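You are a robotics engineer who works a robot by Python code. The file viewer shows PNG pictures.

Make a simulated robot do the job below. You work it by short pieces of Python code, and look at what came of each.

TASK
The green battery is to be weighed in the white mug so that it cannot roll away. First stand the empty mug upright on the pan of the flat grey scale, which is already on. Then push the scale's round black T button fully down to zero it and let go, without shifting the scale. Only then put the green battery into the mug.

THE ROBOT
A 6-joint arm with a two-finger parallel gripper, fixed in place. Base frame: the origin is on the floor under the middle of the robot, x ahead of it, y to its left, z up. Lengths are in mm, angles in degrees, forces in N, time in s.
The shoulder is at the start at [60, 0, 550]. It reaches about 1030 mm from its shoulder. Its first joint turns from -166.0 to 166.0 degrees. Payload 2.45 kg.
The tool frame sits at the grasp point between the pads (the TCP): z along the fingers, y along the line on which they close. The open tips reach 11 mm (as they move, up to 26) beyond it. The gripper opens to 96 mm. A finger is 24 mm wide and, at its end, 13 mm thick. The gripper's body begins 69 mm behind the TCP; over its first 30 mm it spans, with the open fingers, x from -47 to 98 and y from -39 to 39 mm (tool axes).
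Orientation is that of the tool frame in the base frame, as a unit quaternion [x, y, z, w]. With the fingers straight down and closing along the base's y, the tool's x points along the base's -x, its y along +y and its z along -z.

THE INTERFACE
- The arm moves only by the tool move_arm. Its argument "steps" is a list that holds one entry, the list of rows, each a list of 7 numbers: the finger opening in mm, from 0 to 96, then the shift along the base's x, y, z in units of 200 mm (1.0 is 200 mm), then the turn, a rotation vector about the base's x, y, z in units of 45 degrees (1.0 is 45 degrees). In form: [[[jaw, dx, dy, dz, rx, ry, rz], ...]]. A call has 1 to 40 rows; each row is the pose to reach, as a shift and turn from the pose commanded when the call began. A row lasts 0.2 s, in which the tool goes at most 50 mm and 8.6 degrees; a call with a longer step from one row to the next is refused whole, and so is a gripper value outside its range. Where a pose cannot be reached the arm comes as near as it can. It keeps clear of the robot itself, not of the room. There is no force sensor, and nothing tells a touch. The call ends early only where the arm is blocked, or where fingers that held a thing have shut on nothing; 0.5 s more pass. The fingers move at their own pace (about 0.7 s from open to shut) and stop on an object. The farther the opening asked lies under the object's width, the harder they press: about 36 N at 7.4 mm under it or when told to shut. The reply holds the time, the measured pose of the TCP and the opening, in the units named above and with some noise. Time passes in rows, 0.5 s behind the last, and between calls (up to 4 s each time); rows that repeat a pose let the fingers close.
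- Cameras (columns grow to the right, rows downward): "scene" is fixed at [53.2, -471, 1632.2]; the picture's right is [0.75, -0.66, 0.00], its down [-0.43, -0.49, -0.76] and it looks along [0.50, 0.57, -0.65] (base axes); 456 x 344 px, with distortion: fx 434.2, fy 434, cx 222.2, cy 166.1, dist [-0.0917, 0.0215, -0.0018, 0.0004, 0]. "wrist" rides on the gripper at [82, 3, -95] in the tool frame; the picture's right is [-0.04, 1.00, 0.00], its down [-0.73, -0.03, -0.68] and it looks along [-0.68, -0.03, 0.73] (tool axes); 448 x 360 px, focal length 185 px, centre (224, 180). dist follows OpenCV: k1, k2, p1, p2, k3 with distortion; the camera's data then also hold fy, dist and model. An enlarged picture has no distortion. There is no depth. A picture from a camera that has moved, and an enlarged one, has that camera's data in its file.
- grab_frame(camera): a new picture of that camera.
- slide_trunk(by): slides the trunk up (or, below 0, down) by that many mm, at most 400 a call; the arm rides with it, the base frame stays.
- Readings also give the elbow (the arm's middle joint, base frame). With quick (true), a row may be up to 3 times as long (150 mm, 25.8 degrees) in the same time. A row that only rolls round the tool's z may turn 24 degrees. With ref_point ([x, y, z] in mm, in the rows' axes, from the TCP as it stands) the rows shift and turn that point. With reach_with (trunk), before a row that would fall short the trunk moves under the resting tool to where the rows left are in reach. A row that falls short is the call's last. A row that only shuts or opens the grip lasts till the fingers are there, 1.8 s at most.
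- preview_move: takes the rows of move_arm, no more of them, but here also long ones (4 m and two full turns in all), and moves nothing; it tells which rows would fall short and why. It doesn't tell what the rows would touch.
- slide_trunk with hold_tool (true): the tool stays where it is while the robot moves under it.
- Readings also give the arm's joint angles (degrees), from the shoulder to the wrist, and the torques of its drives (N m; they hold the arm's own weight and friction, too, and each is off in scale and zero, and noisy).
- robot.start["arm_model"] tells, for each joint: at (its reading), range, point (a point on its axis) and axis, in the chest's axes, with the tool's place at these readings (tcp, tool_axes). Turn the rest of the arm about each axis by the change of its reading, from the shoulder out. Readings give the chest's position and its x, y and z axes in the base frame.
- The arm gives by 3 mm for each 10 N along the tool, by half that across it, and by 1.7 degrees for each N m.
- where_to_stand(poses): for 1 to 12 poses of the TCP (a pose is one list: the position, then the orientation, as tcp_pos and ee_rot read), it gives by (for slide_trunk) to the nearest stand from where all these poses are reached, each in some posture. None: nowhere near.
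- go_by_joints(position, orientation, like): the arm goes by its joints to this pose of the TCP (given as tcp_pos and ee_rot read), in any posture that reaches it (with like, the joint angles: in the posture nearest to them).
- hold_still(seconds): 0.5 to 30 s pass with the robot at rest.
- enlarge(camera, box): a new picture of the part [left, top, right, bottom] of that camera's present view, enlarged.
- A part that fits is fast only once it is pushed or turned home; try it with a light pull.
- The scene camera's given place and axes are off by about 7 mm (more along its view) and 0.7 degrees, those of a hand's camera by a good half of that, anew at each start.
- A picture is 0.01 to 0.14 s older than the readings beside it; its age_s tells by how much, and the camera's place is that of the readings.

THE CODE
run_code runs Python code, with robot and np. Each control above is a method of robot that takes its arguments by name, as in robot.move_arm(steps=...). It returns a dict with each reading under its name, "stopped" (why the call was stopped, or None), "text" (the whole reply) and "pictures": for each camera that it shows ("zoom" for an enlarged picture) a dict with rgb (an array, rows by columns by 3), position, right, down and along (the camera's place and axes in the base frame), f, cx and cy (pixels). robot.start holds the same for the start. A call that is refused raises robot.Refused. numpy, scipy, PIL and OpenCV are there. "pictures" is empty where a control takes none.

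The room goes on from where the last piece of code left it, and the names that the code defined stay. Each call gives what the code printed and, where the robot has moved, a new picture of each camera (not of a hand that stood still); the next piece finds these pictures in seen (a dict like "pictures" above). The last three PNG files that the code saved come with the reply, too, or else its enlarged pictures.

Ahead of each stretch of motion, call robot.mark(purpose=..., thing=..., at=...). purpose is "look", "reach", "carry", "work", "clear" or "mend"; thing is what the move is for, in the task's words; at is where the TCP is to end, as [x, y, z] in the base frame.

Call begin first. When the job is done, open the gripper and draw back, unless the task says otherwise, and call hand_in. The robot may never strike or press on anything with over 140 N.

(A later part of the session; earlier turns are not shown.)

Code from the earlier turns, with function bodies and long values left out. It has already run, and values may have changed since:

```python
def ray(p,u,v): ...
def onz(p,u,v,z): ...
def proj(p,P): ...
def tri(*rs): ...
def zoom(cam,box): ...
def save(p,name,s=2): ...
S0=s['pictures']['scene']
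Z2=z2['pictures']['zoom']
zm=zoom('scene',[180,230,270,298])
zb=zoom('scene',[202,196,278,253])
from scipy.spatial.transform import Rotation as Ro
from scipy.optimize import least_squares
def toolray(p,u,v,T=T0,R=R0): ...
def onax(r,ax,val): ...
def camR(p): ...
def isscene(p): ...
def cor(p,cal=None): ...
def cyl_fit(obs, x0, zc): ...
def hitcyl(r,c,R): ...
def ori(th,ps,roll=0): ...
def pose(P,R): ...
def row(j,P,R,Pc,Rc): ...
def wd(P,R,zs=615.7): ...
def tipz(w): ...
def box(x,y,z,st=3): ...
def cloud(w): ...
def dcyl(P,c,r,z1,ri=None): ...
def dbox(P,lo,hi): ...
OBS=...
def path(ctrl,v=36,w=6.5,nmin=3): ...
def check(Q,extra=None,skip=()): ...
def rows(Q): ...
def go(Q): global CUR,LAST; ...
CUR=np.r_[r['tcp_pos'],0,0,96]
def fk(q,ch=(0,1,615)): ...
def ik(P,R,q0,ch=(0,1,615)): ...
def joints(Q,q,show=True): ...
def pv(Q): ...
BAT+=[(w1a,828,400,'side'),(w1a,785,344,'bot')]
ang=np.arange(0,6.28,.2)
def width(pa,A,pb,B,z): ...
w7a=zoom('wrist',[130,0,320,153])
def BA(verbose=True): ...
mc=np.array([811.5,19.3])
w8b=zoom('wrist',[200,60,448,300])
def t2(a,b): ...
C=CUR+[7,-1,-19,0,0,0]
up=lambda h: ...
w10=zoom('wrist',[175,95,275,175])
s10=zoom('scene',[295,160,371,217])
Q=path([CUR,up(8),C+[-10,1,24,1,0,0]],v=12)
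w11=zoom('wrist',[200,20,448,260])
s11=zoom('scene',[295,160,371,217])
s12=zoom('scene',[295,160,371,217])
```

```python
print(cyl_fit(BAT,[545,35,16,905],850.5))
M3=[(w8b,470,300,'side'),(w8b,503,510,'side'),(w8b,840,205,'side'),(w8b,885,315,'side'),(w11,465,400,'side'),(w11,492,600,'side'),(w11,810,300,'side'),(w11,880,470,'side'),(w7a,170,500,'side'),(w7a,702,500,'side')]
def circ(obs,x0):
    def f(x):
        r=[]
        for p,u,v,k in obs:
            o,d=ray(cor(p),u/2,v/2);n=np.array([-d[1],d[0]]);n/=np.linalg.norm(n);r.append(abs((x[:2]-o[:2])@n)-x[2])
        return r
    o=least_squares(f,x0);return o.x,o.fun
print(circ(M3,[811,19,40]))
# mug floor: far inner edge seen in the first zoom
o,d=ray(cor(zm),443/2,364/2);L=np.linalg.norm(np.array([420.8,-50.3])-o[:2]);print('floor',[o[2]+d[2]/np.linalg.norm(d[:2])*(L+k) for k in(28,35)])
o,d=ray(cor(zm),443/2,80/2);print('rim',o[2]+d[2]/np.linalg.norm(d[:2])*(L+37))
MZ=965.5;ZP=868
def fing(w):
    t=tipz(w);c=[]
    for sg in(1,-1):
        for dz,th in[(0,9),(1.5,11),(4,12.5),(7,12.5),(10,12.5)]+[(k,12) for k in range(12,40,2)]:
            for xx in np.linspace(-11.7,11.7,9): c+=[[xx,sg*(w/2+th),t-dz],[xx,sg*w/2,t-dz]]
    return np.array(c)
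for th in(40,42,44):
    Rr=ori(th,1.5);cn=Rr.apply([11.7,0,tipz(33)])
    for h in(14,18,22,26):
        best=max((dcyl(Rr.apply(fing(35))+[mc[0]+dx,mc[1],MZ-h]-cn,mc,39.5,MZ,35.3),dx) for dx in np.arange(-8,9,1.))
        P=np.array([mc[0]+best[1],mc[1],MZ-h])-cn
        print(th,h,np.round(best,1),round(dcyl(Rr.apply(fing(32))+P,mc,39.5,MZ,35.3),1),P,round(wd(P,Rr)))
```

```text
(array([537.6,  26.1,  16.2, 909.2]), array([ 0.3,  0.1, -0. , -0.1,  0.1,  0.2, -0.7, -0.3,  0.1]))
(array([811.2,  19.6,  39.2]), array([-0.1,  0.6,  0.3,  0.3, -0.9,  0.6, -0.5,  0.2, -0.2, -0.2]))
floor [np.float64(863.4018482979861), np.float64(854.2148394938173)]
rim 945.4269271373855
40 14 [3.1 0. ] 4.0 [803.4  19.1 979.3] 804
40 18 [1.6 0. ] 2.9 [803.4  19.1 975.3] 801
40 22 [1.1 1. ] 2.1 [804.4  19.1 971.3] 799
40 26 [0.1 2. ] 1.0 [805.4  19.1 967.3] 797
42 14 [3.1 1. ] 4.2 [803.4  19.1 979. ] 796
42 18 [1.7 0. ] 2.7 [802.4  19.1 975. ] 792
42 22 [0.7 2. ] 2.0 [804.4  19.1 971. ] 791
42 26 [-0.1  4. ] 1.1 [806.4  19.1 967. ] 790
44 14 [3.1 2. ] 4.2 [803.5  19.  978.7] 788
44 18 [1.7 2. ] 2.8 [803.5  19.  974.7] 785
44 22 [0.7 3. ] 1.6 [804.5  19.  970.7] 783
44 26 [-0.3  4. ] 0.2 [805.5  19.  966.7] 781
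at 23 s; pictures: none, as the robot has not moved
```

```python
bc=np.array([538.5,26.6]);OFF=np.array([1.6,.5,-1.9]);mc=np.array([811.4,19.4])
TB=42;cn=ori(TB,3).apply([11.7,0,tipz(32)])
GB=np.array([bc[0]-3,bc[1],908.5-12.5])-cn+OFF;print(GB)
Q=path([CUR,[750,-82,965,34,-6,0],[620,-20,990,40,0,56],[*(GB+[5,0,60]),TB,3,56],[*(GB+[0,0,28]),TB,3,56]],v=40);Q[3:,5]=56;Q[:3,5]=0
check(Q);t=pv(Q);print(t)
for q in Q[:6]: print(q,round(min(OBS[n](ori(q[3],q[4]).apply(cloud(56))+q[:3]) for n in('mug','uv'))))
```

```text
[528.   26.6 921.7]
12 rows {'mug': (38.1, 3), 'handle': (116.0, 3), 'bat': (19.9, 11), 'counter': (49.4, 0), 'thermos': (193.9, 5), 'uv': (25.3, 0), 'wall': (139.8, 0), 'scale': (28.4, 0)} reach 788
every row is in reach
[780.5 -84.7 924.4  31.3  -6.    0. ] 2
[768.7 -82.4 936.3  32.2  -5.8   0. ] 4
[748.6 -76.5 950.9  33.5  -5.4   0. ] 16
[721.3 -66.1 963.9  35.1  -4.5  56. ] 38
[689.1 -52.1 973.3  36.6  -3.2  56. ] 61
[654.8 -35.7 979.3  38.1  -1.8  56. ] 92
at 23 s; pictures: scene, wrist
```

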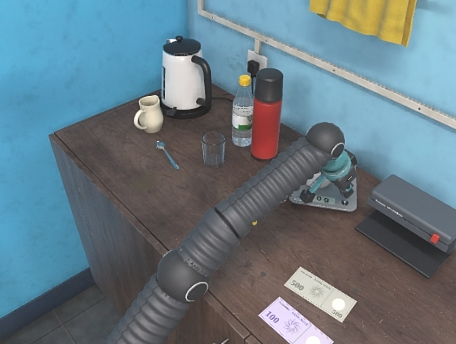

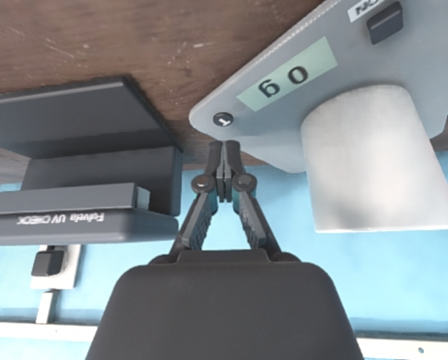

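```python
robot.mark(purpose='reach',thing='green battery',at=GB.tolist())
r=go(Q);T13=np.array(r['tcp_pos']);R13=Ro.from_quat(r['ee_rot'])
w13=zoom('wrist',[115,45,335,222]);s13=zoom('scene',[200,185,276,242]);s13m=zoom('scene',[275,135,375,210])
save(w13,'a.png');save(s13,'b.png');save(s13m,'c.png');print(w13['position'])
```

```text
t: 25.9
tcp_pos: [526.4, 26.6, 950.7]
ee_rot: [-0.026, 0.934, 0.01, 0.357]
grip_width: 55.6
joint angles: [-3.2, -13.4, 0.0, 96.3, -0.2, 55.1, 0.2]
joint torques: [-0.09, -6.86, 2.27, -10.34, 0.02, -1.01, -0.32]
elbow: [0.8, -2.1, 1030.0]
joints allow a turn about the tool's z of: [170.0, -170.0]
trunk travel left (down, up): [-150.0, 0.0]
chest position: [-1.6, 0.5, 615.1]
chest axes: [[1.0, 0.0, 0.0], [0.0, 1.0, -0.0001], [0.0, 0.0001, 1.0]]
cmd [528.   26.6 949.7  42.    3.   56. ] rot err [-0.   0.2  0.2]
[400.4  21.7 967.3]
at 26 s; pictures: scene, wrist, a.png, b.png, c.png
```

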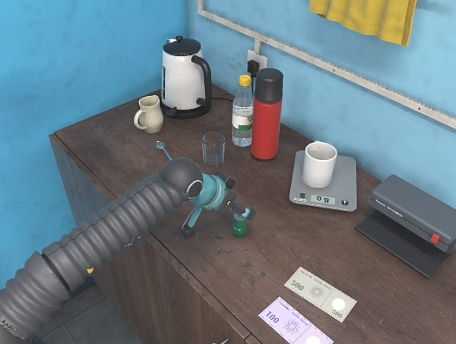

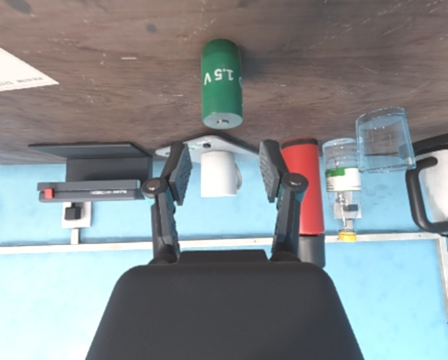

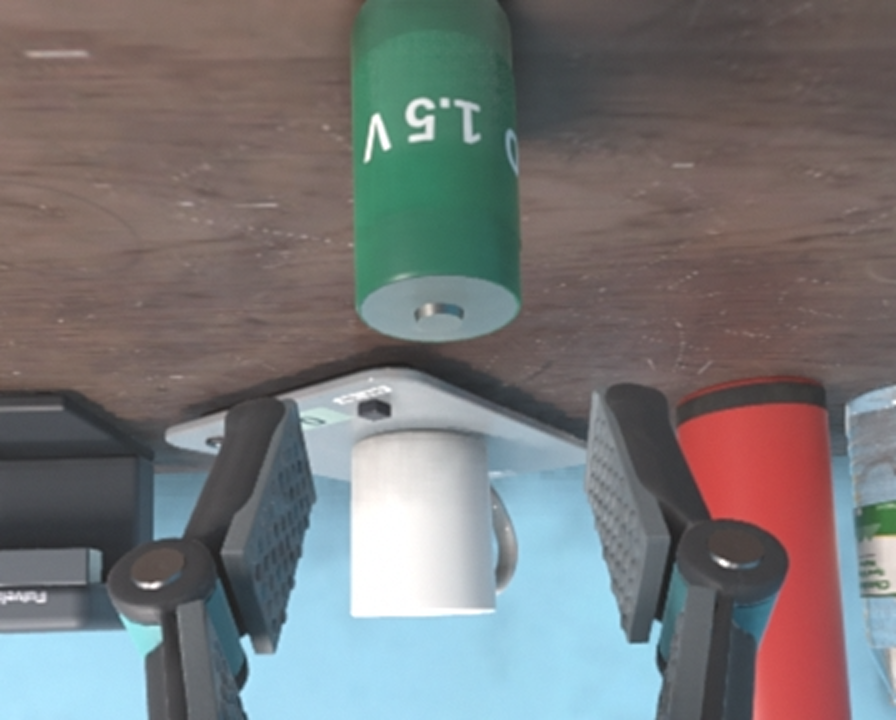

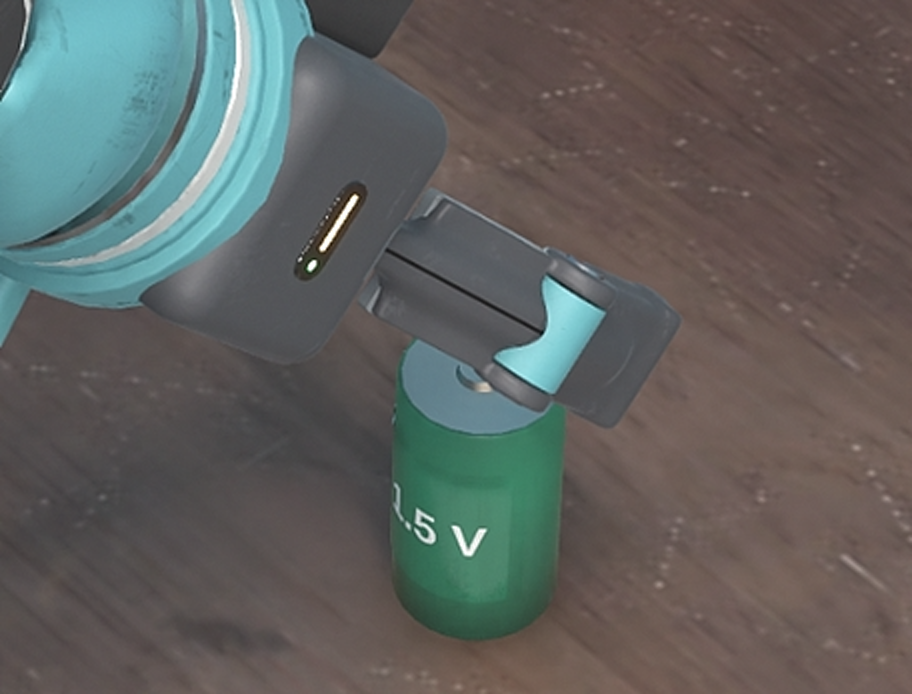

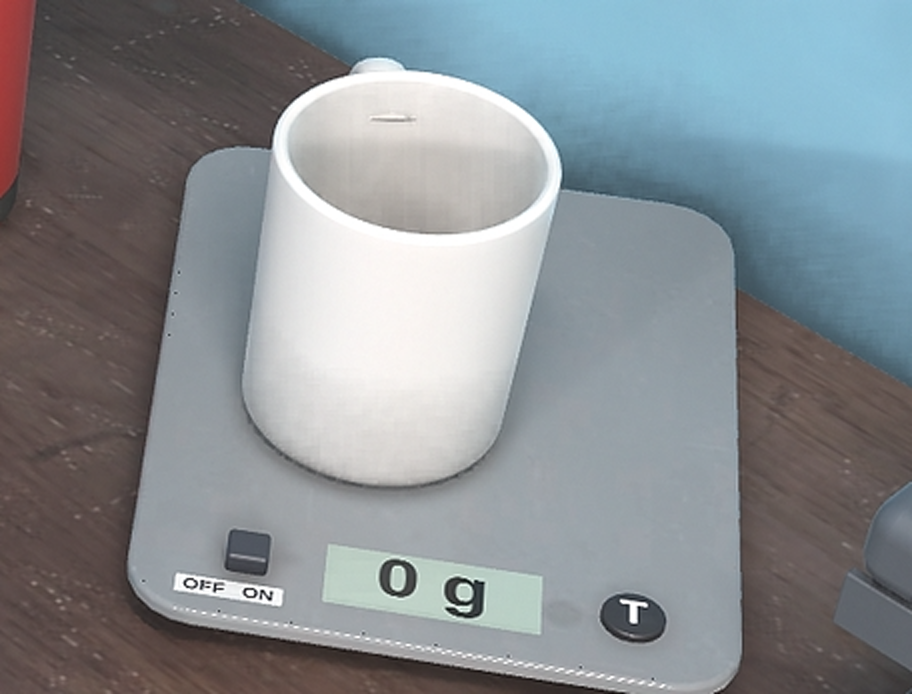

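```python
nub=t2((w13,439,325),(zb,457,233));print('nub',nub)
def byw(p,a,b,w):
    q=cor(p);Z=w*q['f']/(np.hypot(a[0]-b[0],a[1]-b[1])/2);o,d=ray(q,(a[0]+b[0])/4,(a[1]+b[1])/4);return o+d*Z/(d@q['along'])
print('bat top',byw(w13,(357,311),(522,305),33))
print('corner',byw(w13,(297,403),(592,393),55.6),byw(w13,(297,403),(592,393),56.4),'model',T13+R13.apply([11.7,0,tipz(55.6)]))
print('far corner',byw(w13,(316,497),(584,484),55.6),'model',T13+R13.apply([-11.7,0,tipz(55.6)]))
print('pins',byw(w13,(157,565),(737,545),55.6+24.8),T13+R13.apply([12.5,0,tipz(55.6)-44.3]))
print('mug',byw(w13,(352,612),(496,607),79))
print(cyl_fit([(s13m,271,150,'top'),(s13m,562,175,'top'),(s13m,395,69,'top'),(s13m,440,247,'top'),(s13m,250,330,'side'),(s13m,517,345,'side'),(w13,352,550,'side'),(w13,493,550,'side')],[811,19,40,965],870))
```

```text
nub (array([536.2,  25.2, 913.2]), [np.float64(0.20109956211088928), np.float64(0.20109956211096158)])
bat top [539.7  25.4 908.1]
corner [533.   25.6 928.6] [535.   25.6 928. ] model [533.7  27.  925. ]
far corner [548.7  26.5 943.5] model [551.1  28.  940.6]
pins [498.5  24.2 961.4] [503.6  25.3 957.5]
mug [808.9  17.9 963.3]
(array([803.8,  18.2,  39.1, 966.2]), array([ 1.1,  0.8,  1.4,  1.4, -1.7, -1.5, -0.8, -0.9]))
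at 26 s; pictures: none, as the robot has not moved
```

```python
GB=CUR[:3]+[-2.3,-.3,-29.5]
Q=path([CUR,[*GB,TB,3,56]],v=11)
Q=np.vstack([Q,[*GB,TB,3,22],[*GB,TB,3,22]])
robot.mark(purpose='reach',thing='green battery',at=GB.tolist())
r=go(Q);T14=np.array(r['tcp_pos']);R14=Ro.from_quat(r['ee_rot'])
w14=zoom('wrist',[115,45,335,222]);s14=zoom('scene',[200,185,276,242])
save(w14,'a.png');save(s14,'b.png');print(w14['position'])
```

```text
t: 28.1
tcp_pos: [524.4, 24.7, 921.4]
ee_rot: [-0.026, 0.934, 0.01, 0.357]
grip_width: 32.9
joint angles: [-3.1, -14.4, 0.0, 101.6, -0.1, 50.9, 0.1]
joint torques: [-1.17, -6.39, 2.41, -10.83, 0.07, -0.93, -0.3]
elbow: [-4.6, -5.0, 1026.8]
joints allow a turn about the tool's z of: [170.0, -170.0]
trunk travel left (down, up): [-150.0, 0.0]
chest position: [-1.6, 0.5, 615.1]
chest axes: [[1.0, 0.0, 0.0], [0.0, 1.0, -0.0001], [0.0, 0.0001, 1.0]]
cmd [525.7  26.3 920.2  42.    3.   22. ] rot err [-0.   0.2  0.2]
[398.   21.1 936.8]
at 28 s; pictures: scene, wrist, a.png, b.png
```

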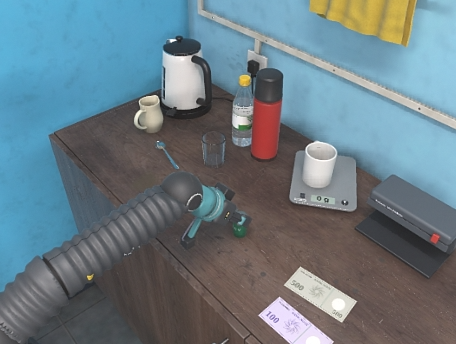

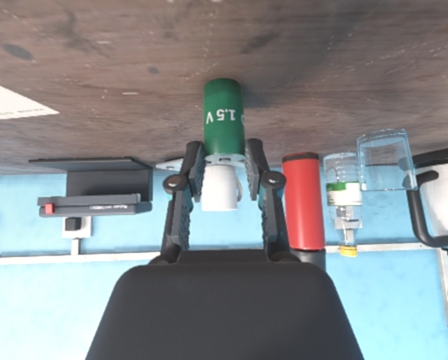

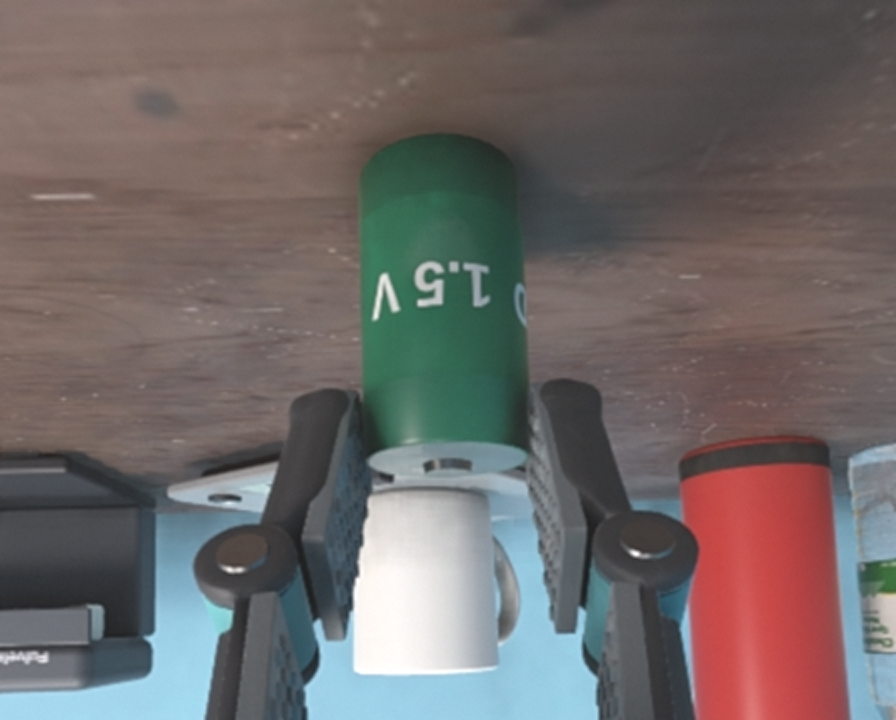

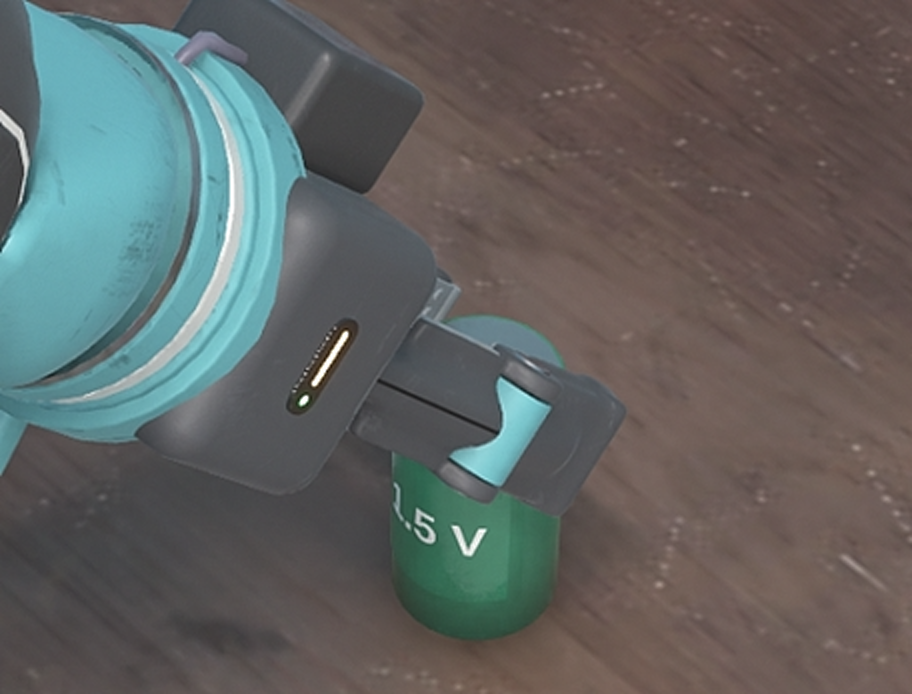

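```python
mc=np.array([812,19.5]);MZ=962
bax=CUR[:2]+12.5*np.array([np.cos(np.radians(3)),np.sin(np.radians(3))])
bp=[[*(bax+16.6*np.array([np.cos(a),np.sin(a)])),z] for a in ang for z in np.linspace(CUR[2]-71.5,CUR[2]-13,12)]
HB=ori(TB,3).inv().apply(np.array(bp)-CUR[:3])
def at(dx,h,th,j=22):
    return np.r_[np.array([mc[0]+dx,mc[1],MZ+h])-ori(th,1.5).apply([11.7,0,tipz(33)]),th,1.5,j]
MID=at(-3,12,47);FIN=at(2,-21,42);print(MID,FIN)
Q=path([CUR,[527,26,1000,43,3,22],[620,23,1060,49,2.3,22],at(-40,85,55),at(-8,80,55),at(-7,50,52),MID],v=34,w=5)
check(Q,HB,skip=('bat',));Q2=path([MID,FIN],v=8);check(Q2,HB,skip=('bat',));print(pv(np.vstack([Q,Q2])))
for q in Q: print(q,round(OBS['mug'](ori(q[3],q[4]).apply(HB)+q[:3])),round(wd(q[:3],ori(q[3],q[4]))))
```

```text
[ 797.6   19.2 1000.6   47.     1.5   22. ] [804.9  19.3 968.5  42.    1.5  22. ]
18 rows {'mug': (15.2, 16), 'handle': (18.6, 15), 'counter': (5.3, 0), 'thermos': (109.8, 17), 'uv': (126.9, 17), 'wall': (112.2, 16), 'scale': (61.1, 17)} reach 791
7 rows {'mug': (4.9, 6), 'handle': (7.6, 6), 'counter': (50.0, 6), 'thermos': (107.6, 6), 'uv': (120.1, 6), 'wall': (111.0, 5), 'scale': (29.0, 6)} reach 790
every row is in reach
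[525.8  26.3 923.8  42.    3.   22. ] 217 570
[526.4  26.3 933.9  42.2   3.   22. ] 216 578
[528.6  26.1 949.7  42.5   3.   22. ] 213 591
[534.   25.9 969.9  43.    2.9  22. ] 207 609
[544.8  25.5 992.4  43.9   2.9  22. ] 195 631
[ 562.8   24.9 1014.2   45.1    2.7   22. ] 176 654
[ 587.6   24.1 1032.4   46.7    2.6   22. ] 149 677
[ 617.    23.2 1046.    48.4    2.4   22. ] 119 698
[ 648.7   22.2 1056.1   50.     2.2   22. ] 88 718
[ 681.3   21.3 1063.1   51.6    2.    22. ] 61 737
[ 713.5   20.4 1067.3   53.     1.8   22. ] 44 755
[ 744.2   19.6 1069.2   54.2    1.6   22. ] 39 771
[ 772.4   19.2 1067.7   54.8    1.5   22. ] 36 787
[ 788.6   19.1 1050.5   53.3    1.5   22. ] 28 791
[ 792.8   19.2 1030.    50.8    1.5   22. ] 16 789
[ 795.3   19.2 1014.2   48.8    1.5   22. ] 15 787
[ 797.    19.2 1004.2   47.5    1.5   22. ] 15 787
[ 797.6   19.2 1000.6   47.     1.5   22. ] 15 787
at 28 s; pictures: scene, wrist
```

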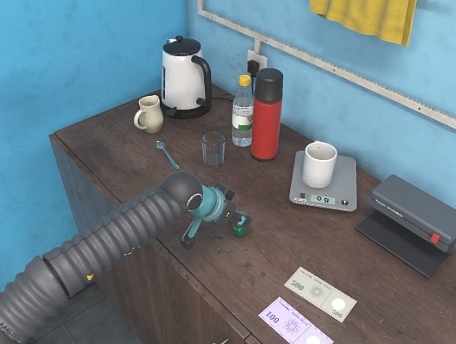

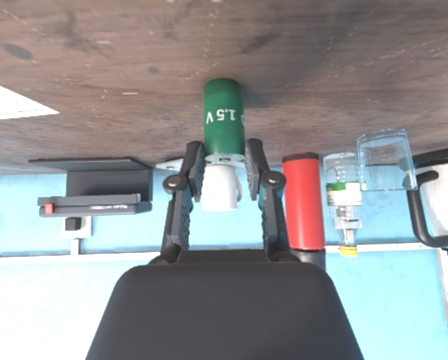

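```python
Q=path([CUR,[528,26,980,43,3,22],[620,23,1035,48,2.3,22],at(-40,73,53),at(-8,70,53),at(-6,45,51),MID],v=34,w=5)
check(Q,HB,skip=('bat',));t=pv(Q);print(t)
if 'every row' in t and min(OBS['mug'](ori(q[3],q[4]).apply(HB)+q[:3]) for q in Q)>12:
    robot.mark(purpose='carry',thing='green battery',at=FIN[:3].tolist())
    r=go(Q);T15=np.array(r['tcp_pos']);R15=Ro.from_quat(r['ee_rot'])
    w15=zoom('wrist',[155,70,295,182]);s15=zoom('scene',[283,118,359,175])
    save(w15,'a.png');save(s15,'b.png');print(w15['position'])
```

```text
17 rows {'mug': (15.2, 15), 'handle': (18.6, 14), 'counter': (5.4, 0), 'thermos': (109.8, 16), 'uv': (126.9, 16), 'wall': (112.2, 15), 'scale': (61.1, 16)} reach 793
every row is in reach
t: 31.8
tcp_pos: [795.7, 18.4, 1002.1]
ee_rot: [-0.012, 0.917, 0.006, 0.4]
grip_width: 32.9
joint angles: [-1.4, 30.0, 0.0, 35.2, 0.1, 67.8, 0.0]
joint torques: [-1.46, -21.44, 2.43, -10.18, -0.08, -1.38, -0.24]
elbow: [303.6, 5.2, 956.3]
joints allow a turn about the tool's z of: [170.0, -170.0]
trunk travel left (down, up): [-150.0, 0.0]
chest position: [-1.5, 0.5, 615.1]
chest axes: [[1.0, 0.0, -0.0002], [0.0, 1.0, -0.0001], [0.0002, 0.0001, 1.0]]
cmd [ 797.6   19.2 1000.6   47.     1.5   22. ] rot err [ 0.1 -0.1  0. ]
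[ 668.9   19.1 1006. ]
at 32 s; pictures: scene, wrist, a.png, b.png
```

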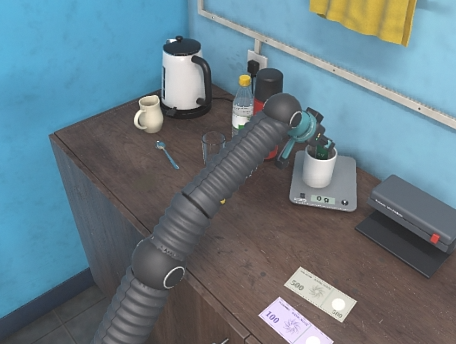

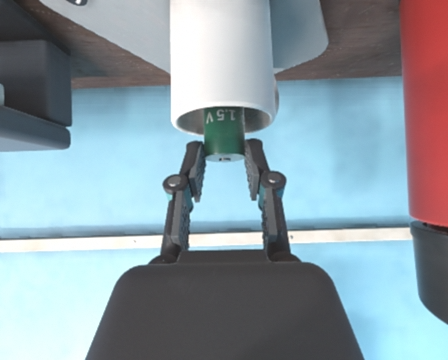

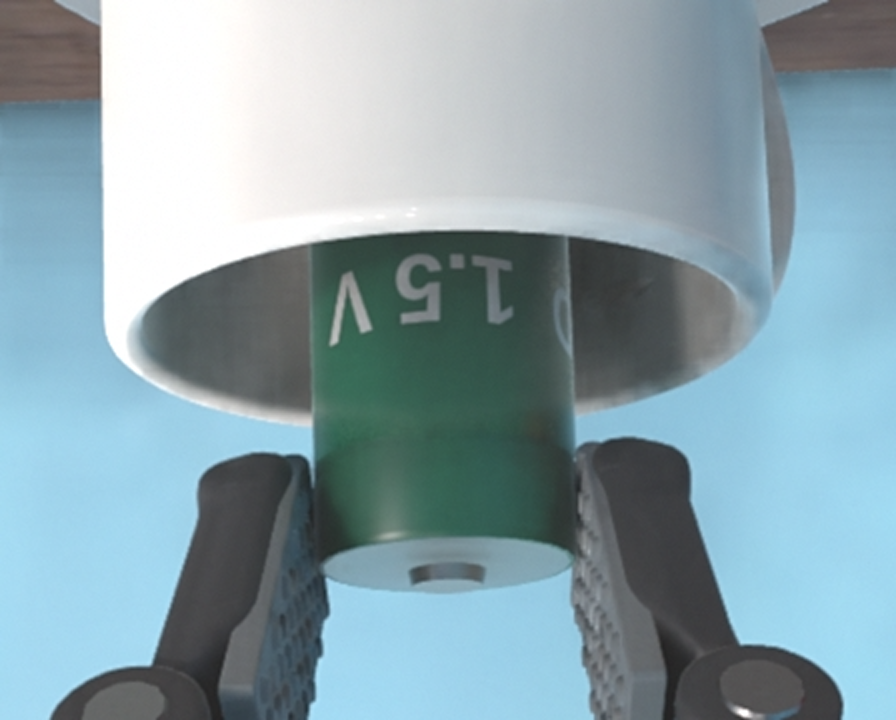

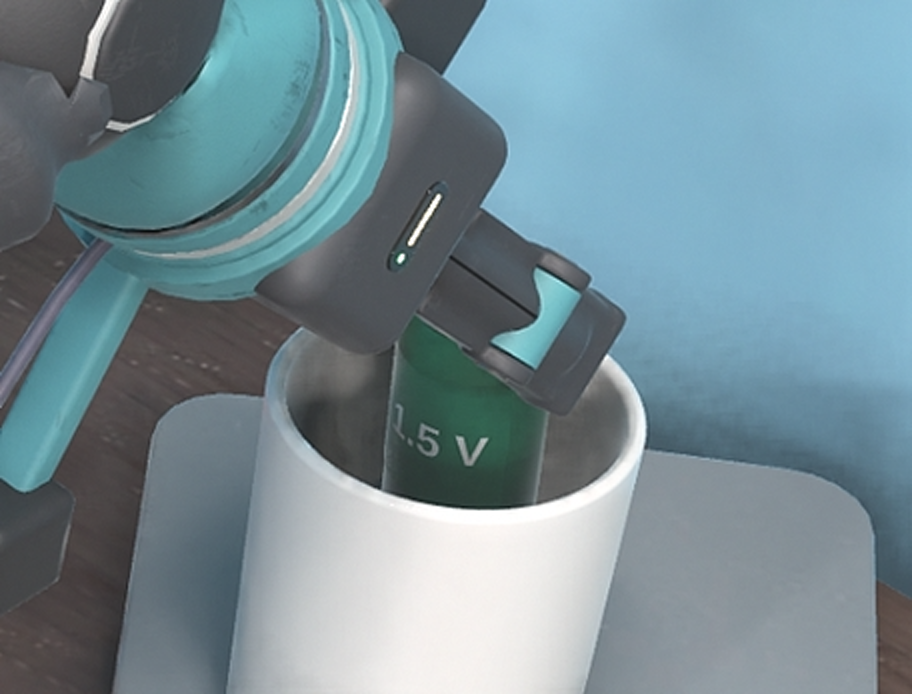

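```python
m,f=circ([(w15,103,300,0),(w15,771,270,0),(s15,258,450,0),(s15,636,490,0)],[811,19,40]);print('mug',m,f)
b,f=circ([(w15,313,380,0),(w15,574,370,0),(s15,388,420,0),(s15,546,440,0)],[811,19,16]);print('bat',b,f)
o,d=ray(cor(w15),440/2,222/2);L=np.linalg.norm(m[:2]-o[:2]);rz=o[2]+d[2]/np.linalg.norm(d[:2])*(L-37);print('rim',rz,L)
Lb=np.linalg.norm(b[:2]-o[:2]);o,d=ray(cor(w15),444/2,446/2);cc=o+d/np.linalg.norm(d[:2])*(Lb-4.5);print('corner',cc)
for uv in((198,495),(690,478)):
    o,d=ray(cor(w15),uv[0]/2,uv[1]/2);print('finger outer',o+d*(cc[0]-4-o[0])/d[0])
for uv in((137,330),(740,310)):
    o,d=ray(cor(w15),uv[0]/2,uv[1]/2);n=np.array([-d[1],d[0]]);n/=np.linalg.norm(n);print('inner r',abs((m[:2]-o[:2])@n))
```

```text
mug [806.5  19.2  39.3] [-0.2 -0.3  0.3  0.1]
bat [812.3  19.6  16.5] [-0.1 -0.1  0.1  0.1]
rim 964.4203888215491 143.69507406905998
corner [807.8  19.3 976. ]
finger outer [803.8 -10.2 981.6]
finger outer [803.8  48.4 981.9]
inner r 35.56669792510326
inner r 35.47350028589637
at 32 s; pictures: none, as the robot has not moved
```

```python
mc=np.array([808,19.5]);MZ=962.4
FIN=at(2,-23,41);Q2=path([CUR,FIN],v=8);check(Q2,HB,skip=('bat',))
print(dcyl(ori(41,1.5).apply(fing(36))+FIN[:3],mc,39.5,MZ,35.5),dcyl(ori(41,1.5).apply(cloud(33))+FIN[:3],mc,39.5,MZ,35.5))
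robot.mark(purpose='carry',thing='green battery',at=FIN[:3].tolist())
r=go(Q2)
w16=zoom('wrist',[155,110,295,222]);s16=zoom('scene',[275,135,375,210])
save(w16,'a.png');save(s16,'b.png');print(w16['position'])
```

```text
7 rows {'mug': (4.7, 6), 'handle': (7.0, 6), 'counter': (48.1, 6), 'thermos': (107.9, 6), 'uv': (120.0, 6), 'wall': (112.4, 0), 'scale': (27.1, 6)} reach 790
0.5715197731298858 -0.12010528419076394
t: 33.7
tcp_pos: [799.3, 19.7, 968.0]
ee_rot: [-0.012, 0.937, 0.004, 0.349]
grip_width: 32.9
joint angles: [-1.5, 33.9, 0.0, 31.1, 0.0, 74.3, 0.0]
joint torques: [-1.24, -22.39, 2.35, -9.44, -0.04, -1.18, -0.3]
elbow: [324.9, 6.4, 935.3]
joints allow a turn about the tool's z of: [170.0, -170.0]
trunk travel left (down, up): [-150.0, 0.0]
chest position: [-1.5, 0.5, 615.1]
chest axes: [[1.0, 0.0, -0.0001], [0.0, 1.0, -0.0001], [0.0001, 0.0001, 1.0]]
cmd [801.4  19.3 967.1  41.    1.5  22. ] rot err [-0.1  0.1 -0.1]
[674.   19.  986.3]
at 34 s; pictures: scene, wrist, a.png, b.png
```

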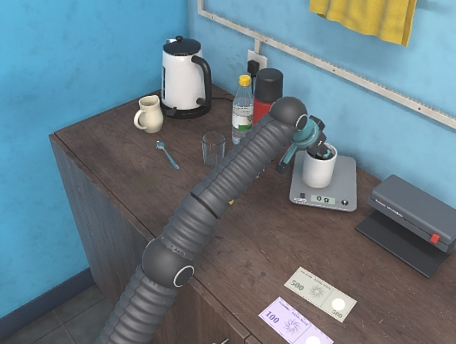

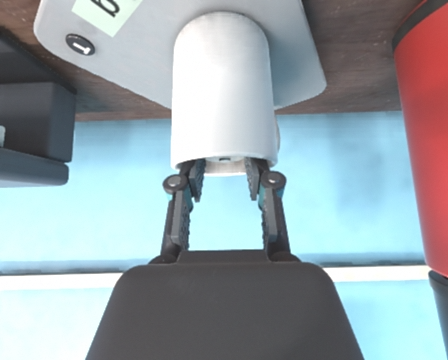

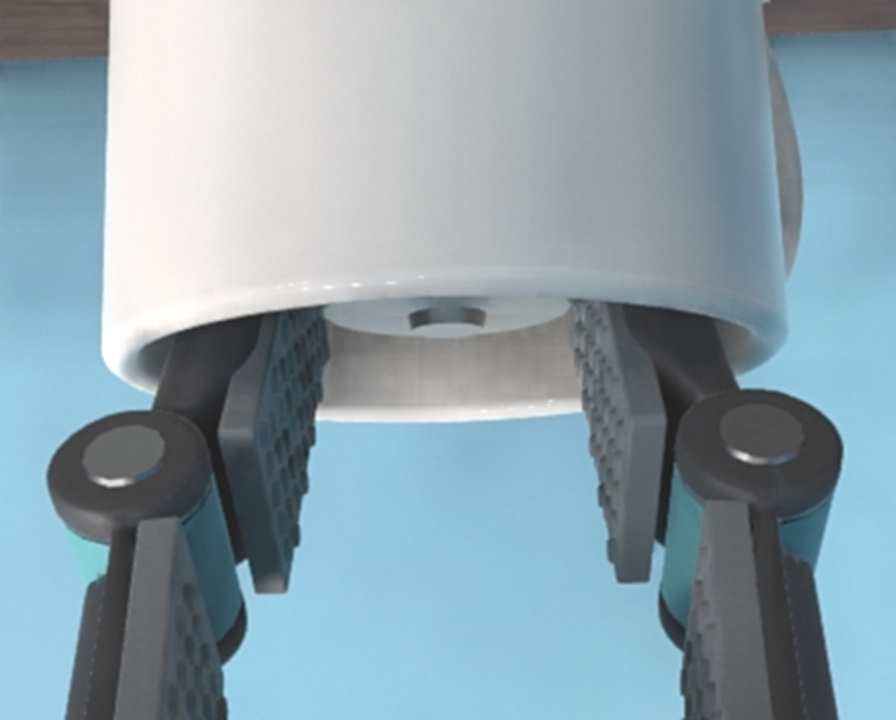

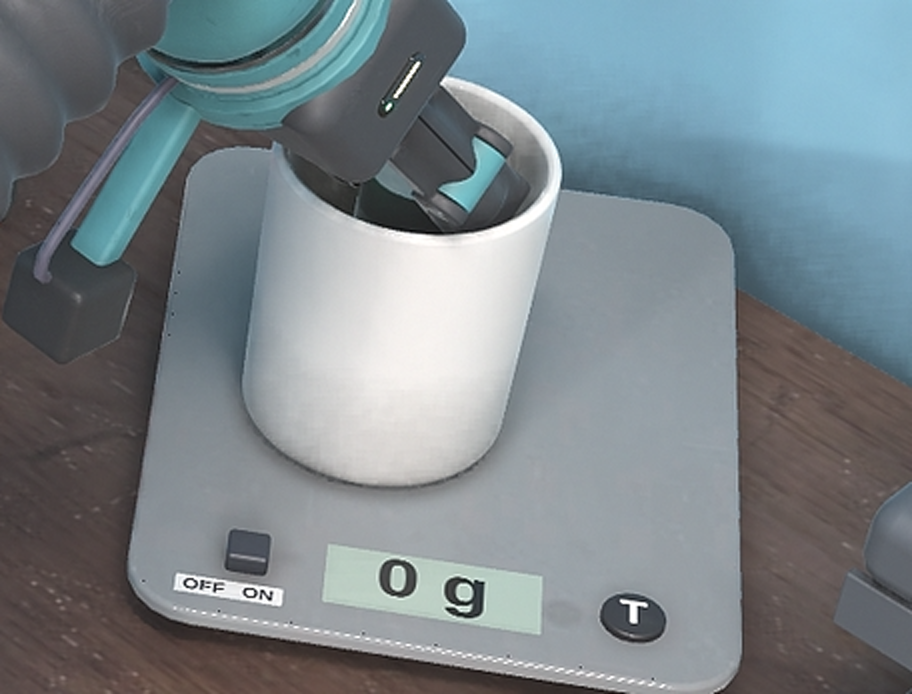

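```python
robot.mark(purpose='clear',thing='green battery',at=CUR[:3].tolist())
r=go(np.array([[*CUR[:5],36]]))
w17=zoom('wrist',[155,110,295,222]);s17=zoom('scene',[275,135,375,210])
save(w17,'a.png');save(s17,'b.png')
```

```text
t: 34.4
tcp_pos: [799.6, 19.7, 967.8]
ee_rot: [-0.011, 0.937, 0.003, 0.349]
grip_width: 35.5
joint angles: [-1.5, 33.9, 0.0, 31.0, -0.1, 74.3, 0.0]
joint torques: [-0.69, -21.59, 2.65, -9.2, 0.12, -0.82, -0.25]
elbow: [324.9, 6.4, 935.3]
joints allow a turn about the tool's z of: [170.0, -170.0]
trunk travel left (down, up): [-150.0, 0.0]
chest position: [-1.5, 0.4, 615.1]
chest axes: [[1.0, 0.0, -0.0001], [0.0, 1.0, 0.0], [0.0001, 0.0, 1.0]]
cmd [801.4  19.3 967.1  41.    1.5  36. ] rot err [-0.1  0.1 -0.2]
at 34 s; pictures: scene, wrist, a.png, b.png
```

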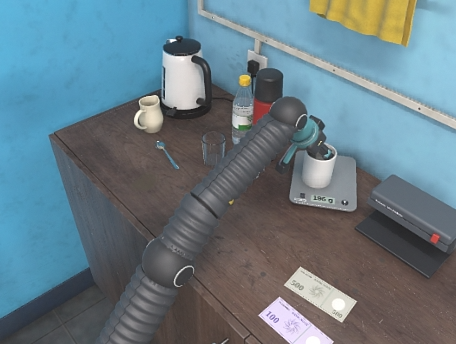

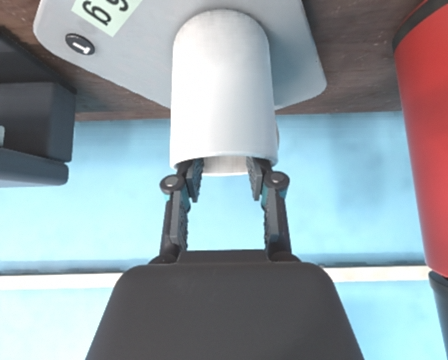

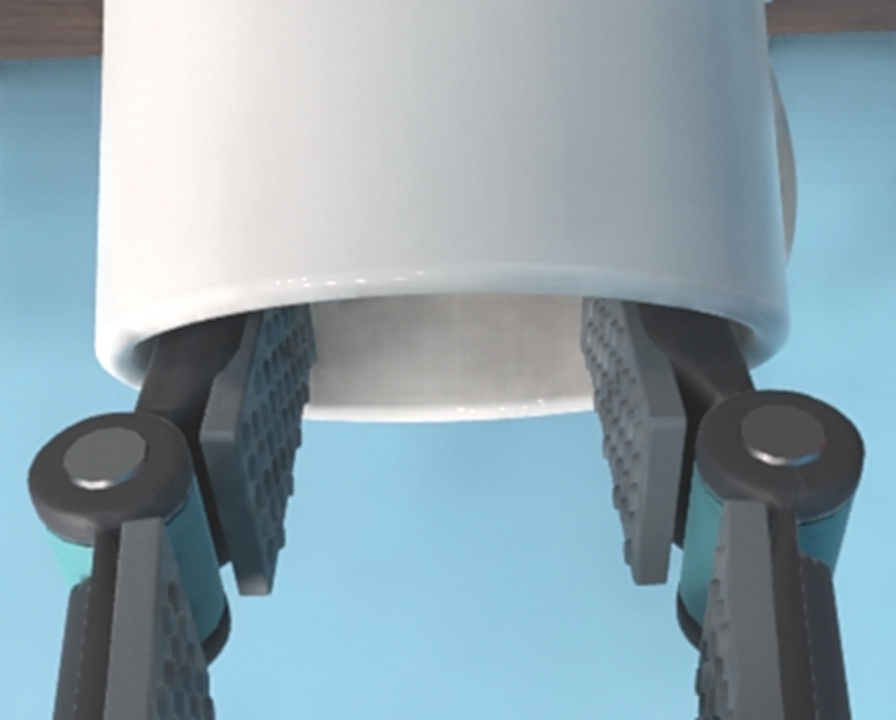

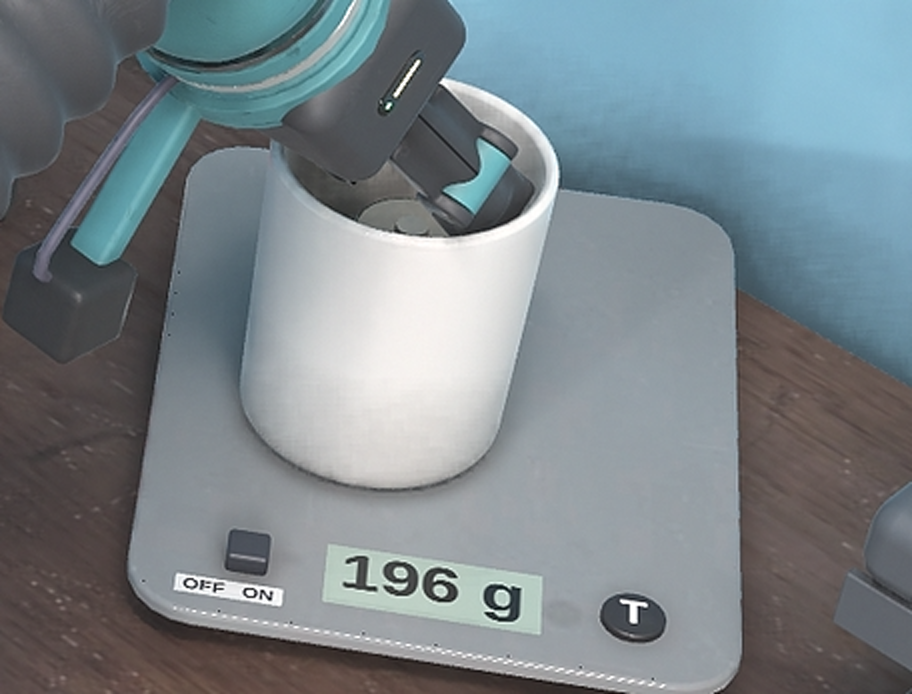

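```python
mc=np.array([806.5,19.2])
Q=path([CUR,at(0,5,44,36),at(-12,40,48,36),[730,19,1050,48,1.5,36],[640,19,1050,45,1.5,36]],v=28,w=5)
cl=[round(dcyl(ori(q[3],q[4]).apply(fing(36))+q[:3],mc,39.5,MZ,35.5),1) for q in Q];print(cl)
k=next(i for i,c in enumerate(cl) if c>25);Q[k:,5]=96
check(Q,skip=('bat',));t=pv(Q);print(t)
if 'every row' in t and min(cl)>0:
    robot.mark(purpose='clear',thing='green battery',at=Q[-1][:3].tolist())
    r=go(Q)
    s18=zoom('scene',[275,135,375,210]);s18b=zoom('scene',[280,135,370,225])
    save(s18,'a.png');save(np.hstack([Z2['rgb'],s18b['rgb']]),'b.png',1.5);save(np.hstack([S0['rgb'],robot.grab_frame(camera='scene')['pictures']['scene']['rgb']]),'c.png',1.5)
```

```text
[np.float64(0.4), np.float64(4.6), np.float64(15.5), np.float64(33.2), np.float64(48.1), np.float64(62.8), np.float64(81.0), np.float64(99.2), np.float64(113.5), np.float64(123.2), np.float64(126.9)]
11 rows {'mug': (-1.3, 0), 'handle': (6.6, 0), 'counter': (97.1, 0), 'thermos': (85.9, 3), 'uv': (101.7, 3), 'wall': (117.2, 0), 'scale': (76.1, 0)} reach 792
every row is in reach
t: 37.0
tcp_pos: [638.1, 18.6, 1051.5]
ee_rot: [-0.011, 0.924, 0.005, 0.383]
grip_width: 95.8
joint angles: [-2.0, 5.7, 0.0, 62.1, -0.4, 67.1, 0.6]
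joint torques: [-0.8, -12.46, 2.43, -10.09, -0.12, -0.88, -0.29]
elbow: [141.9, 0.2, 1025.6]
joints allow a turn about the tool's z of: [170.0, -170.0]
trunk travel left (down, up): [-150.0, 0.0]
chest position: [-1.5, 0.5, 615.1]
chest axes: [[1.0, 0.0, -0.0001], [0.0, 1.0, -0.0001], [0.0001, 0.0001, 1.0]]
cmd [ 640.    19.  1050.    45.     1.5   96. ] rot err [ 0.  -0.  -0.1]
at 37 s; pictures: scene, wrist, a.png, b.png, c.png
```

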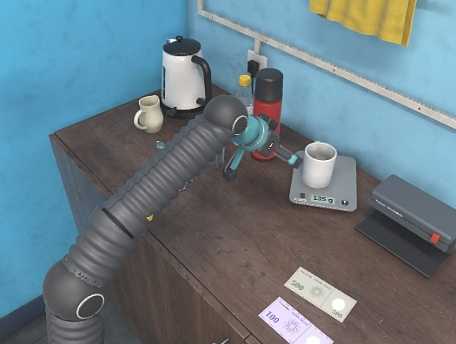

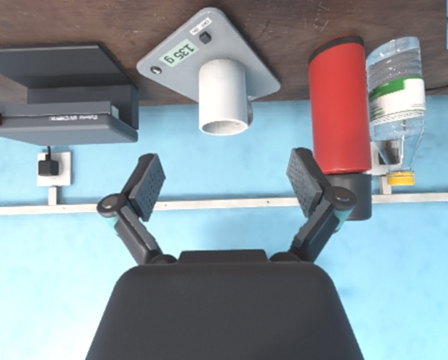

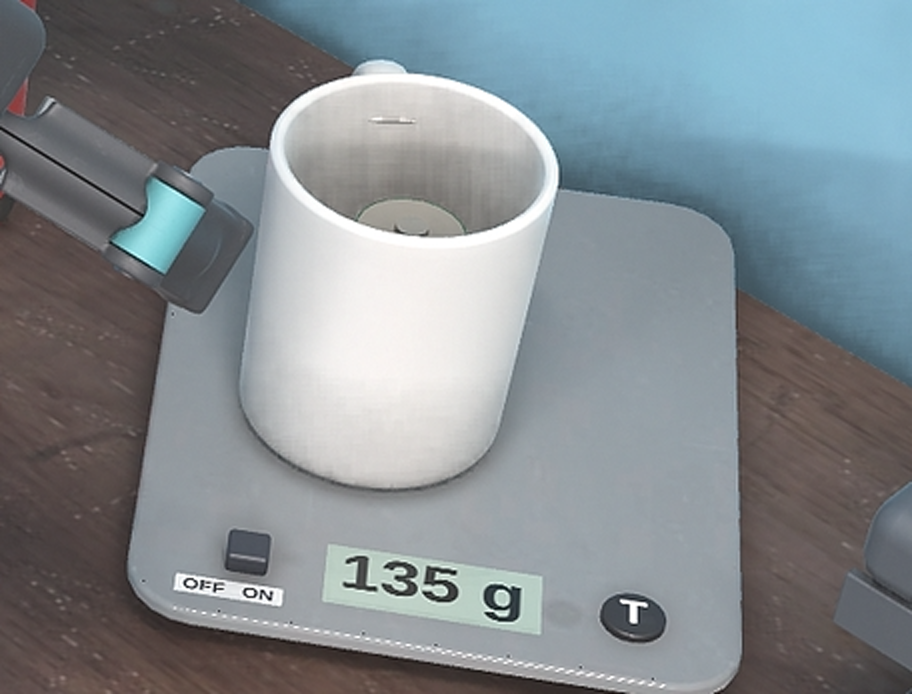

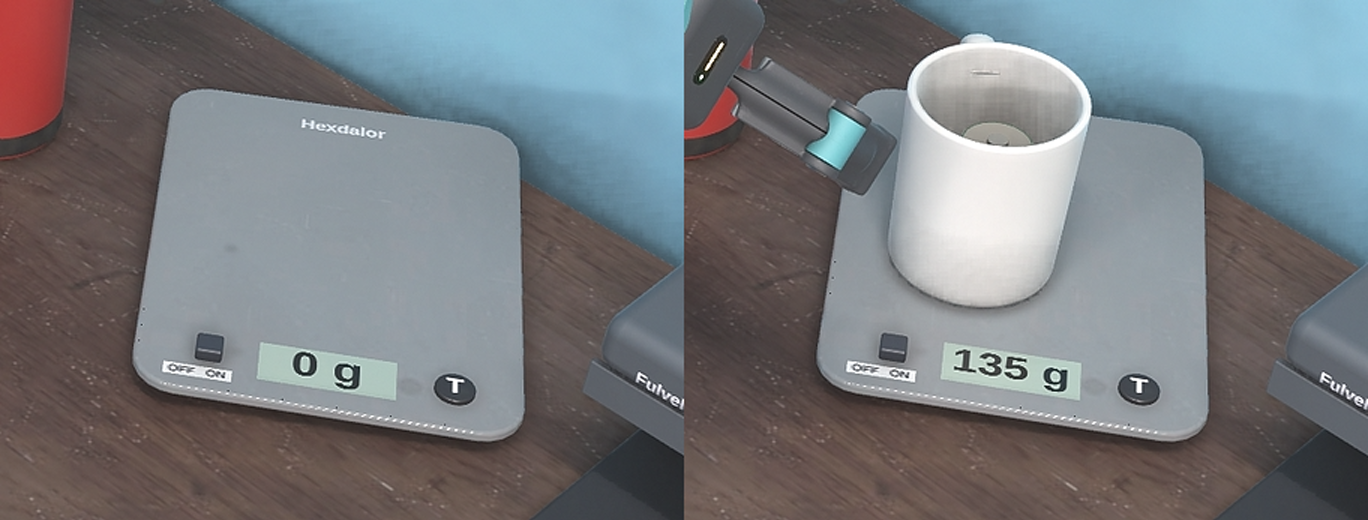

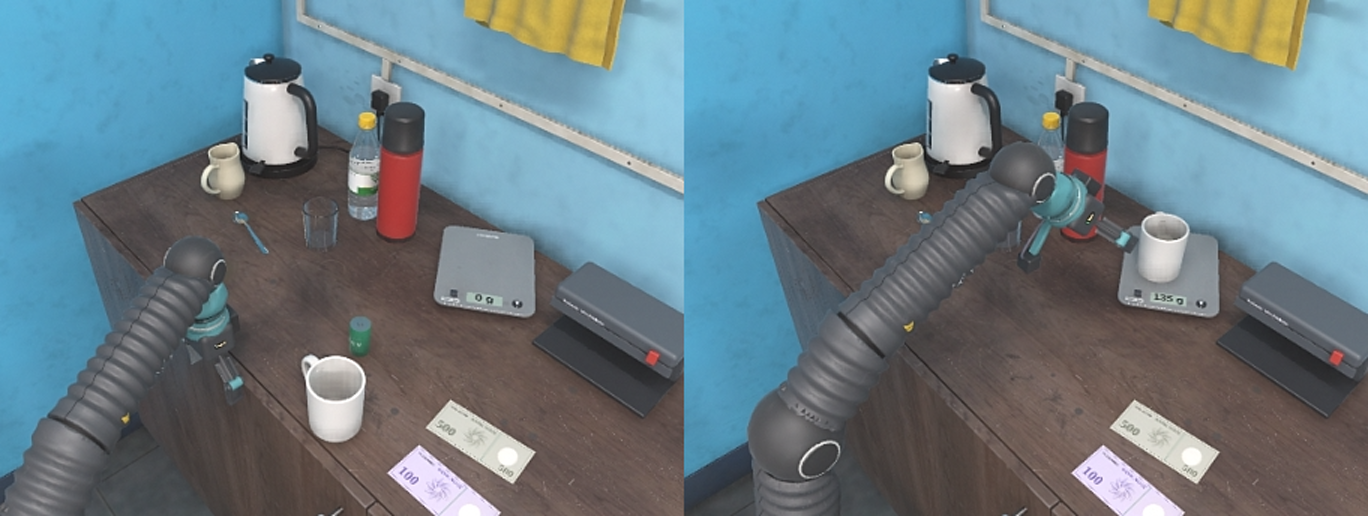

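Request:
hand_in()

```text
Handed in.
```

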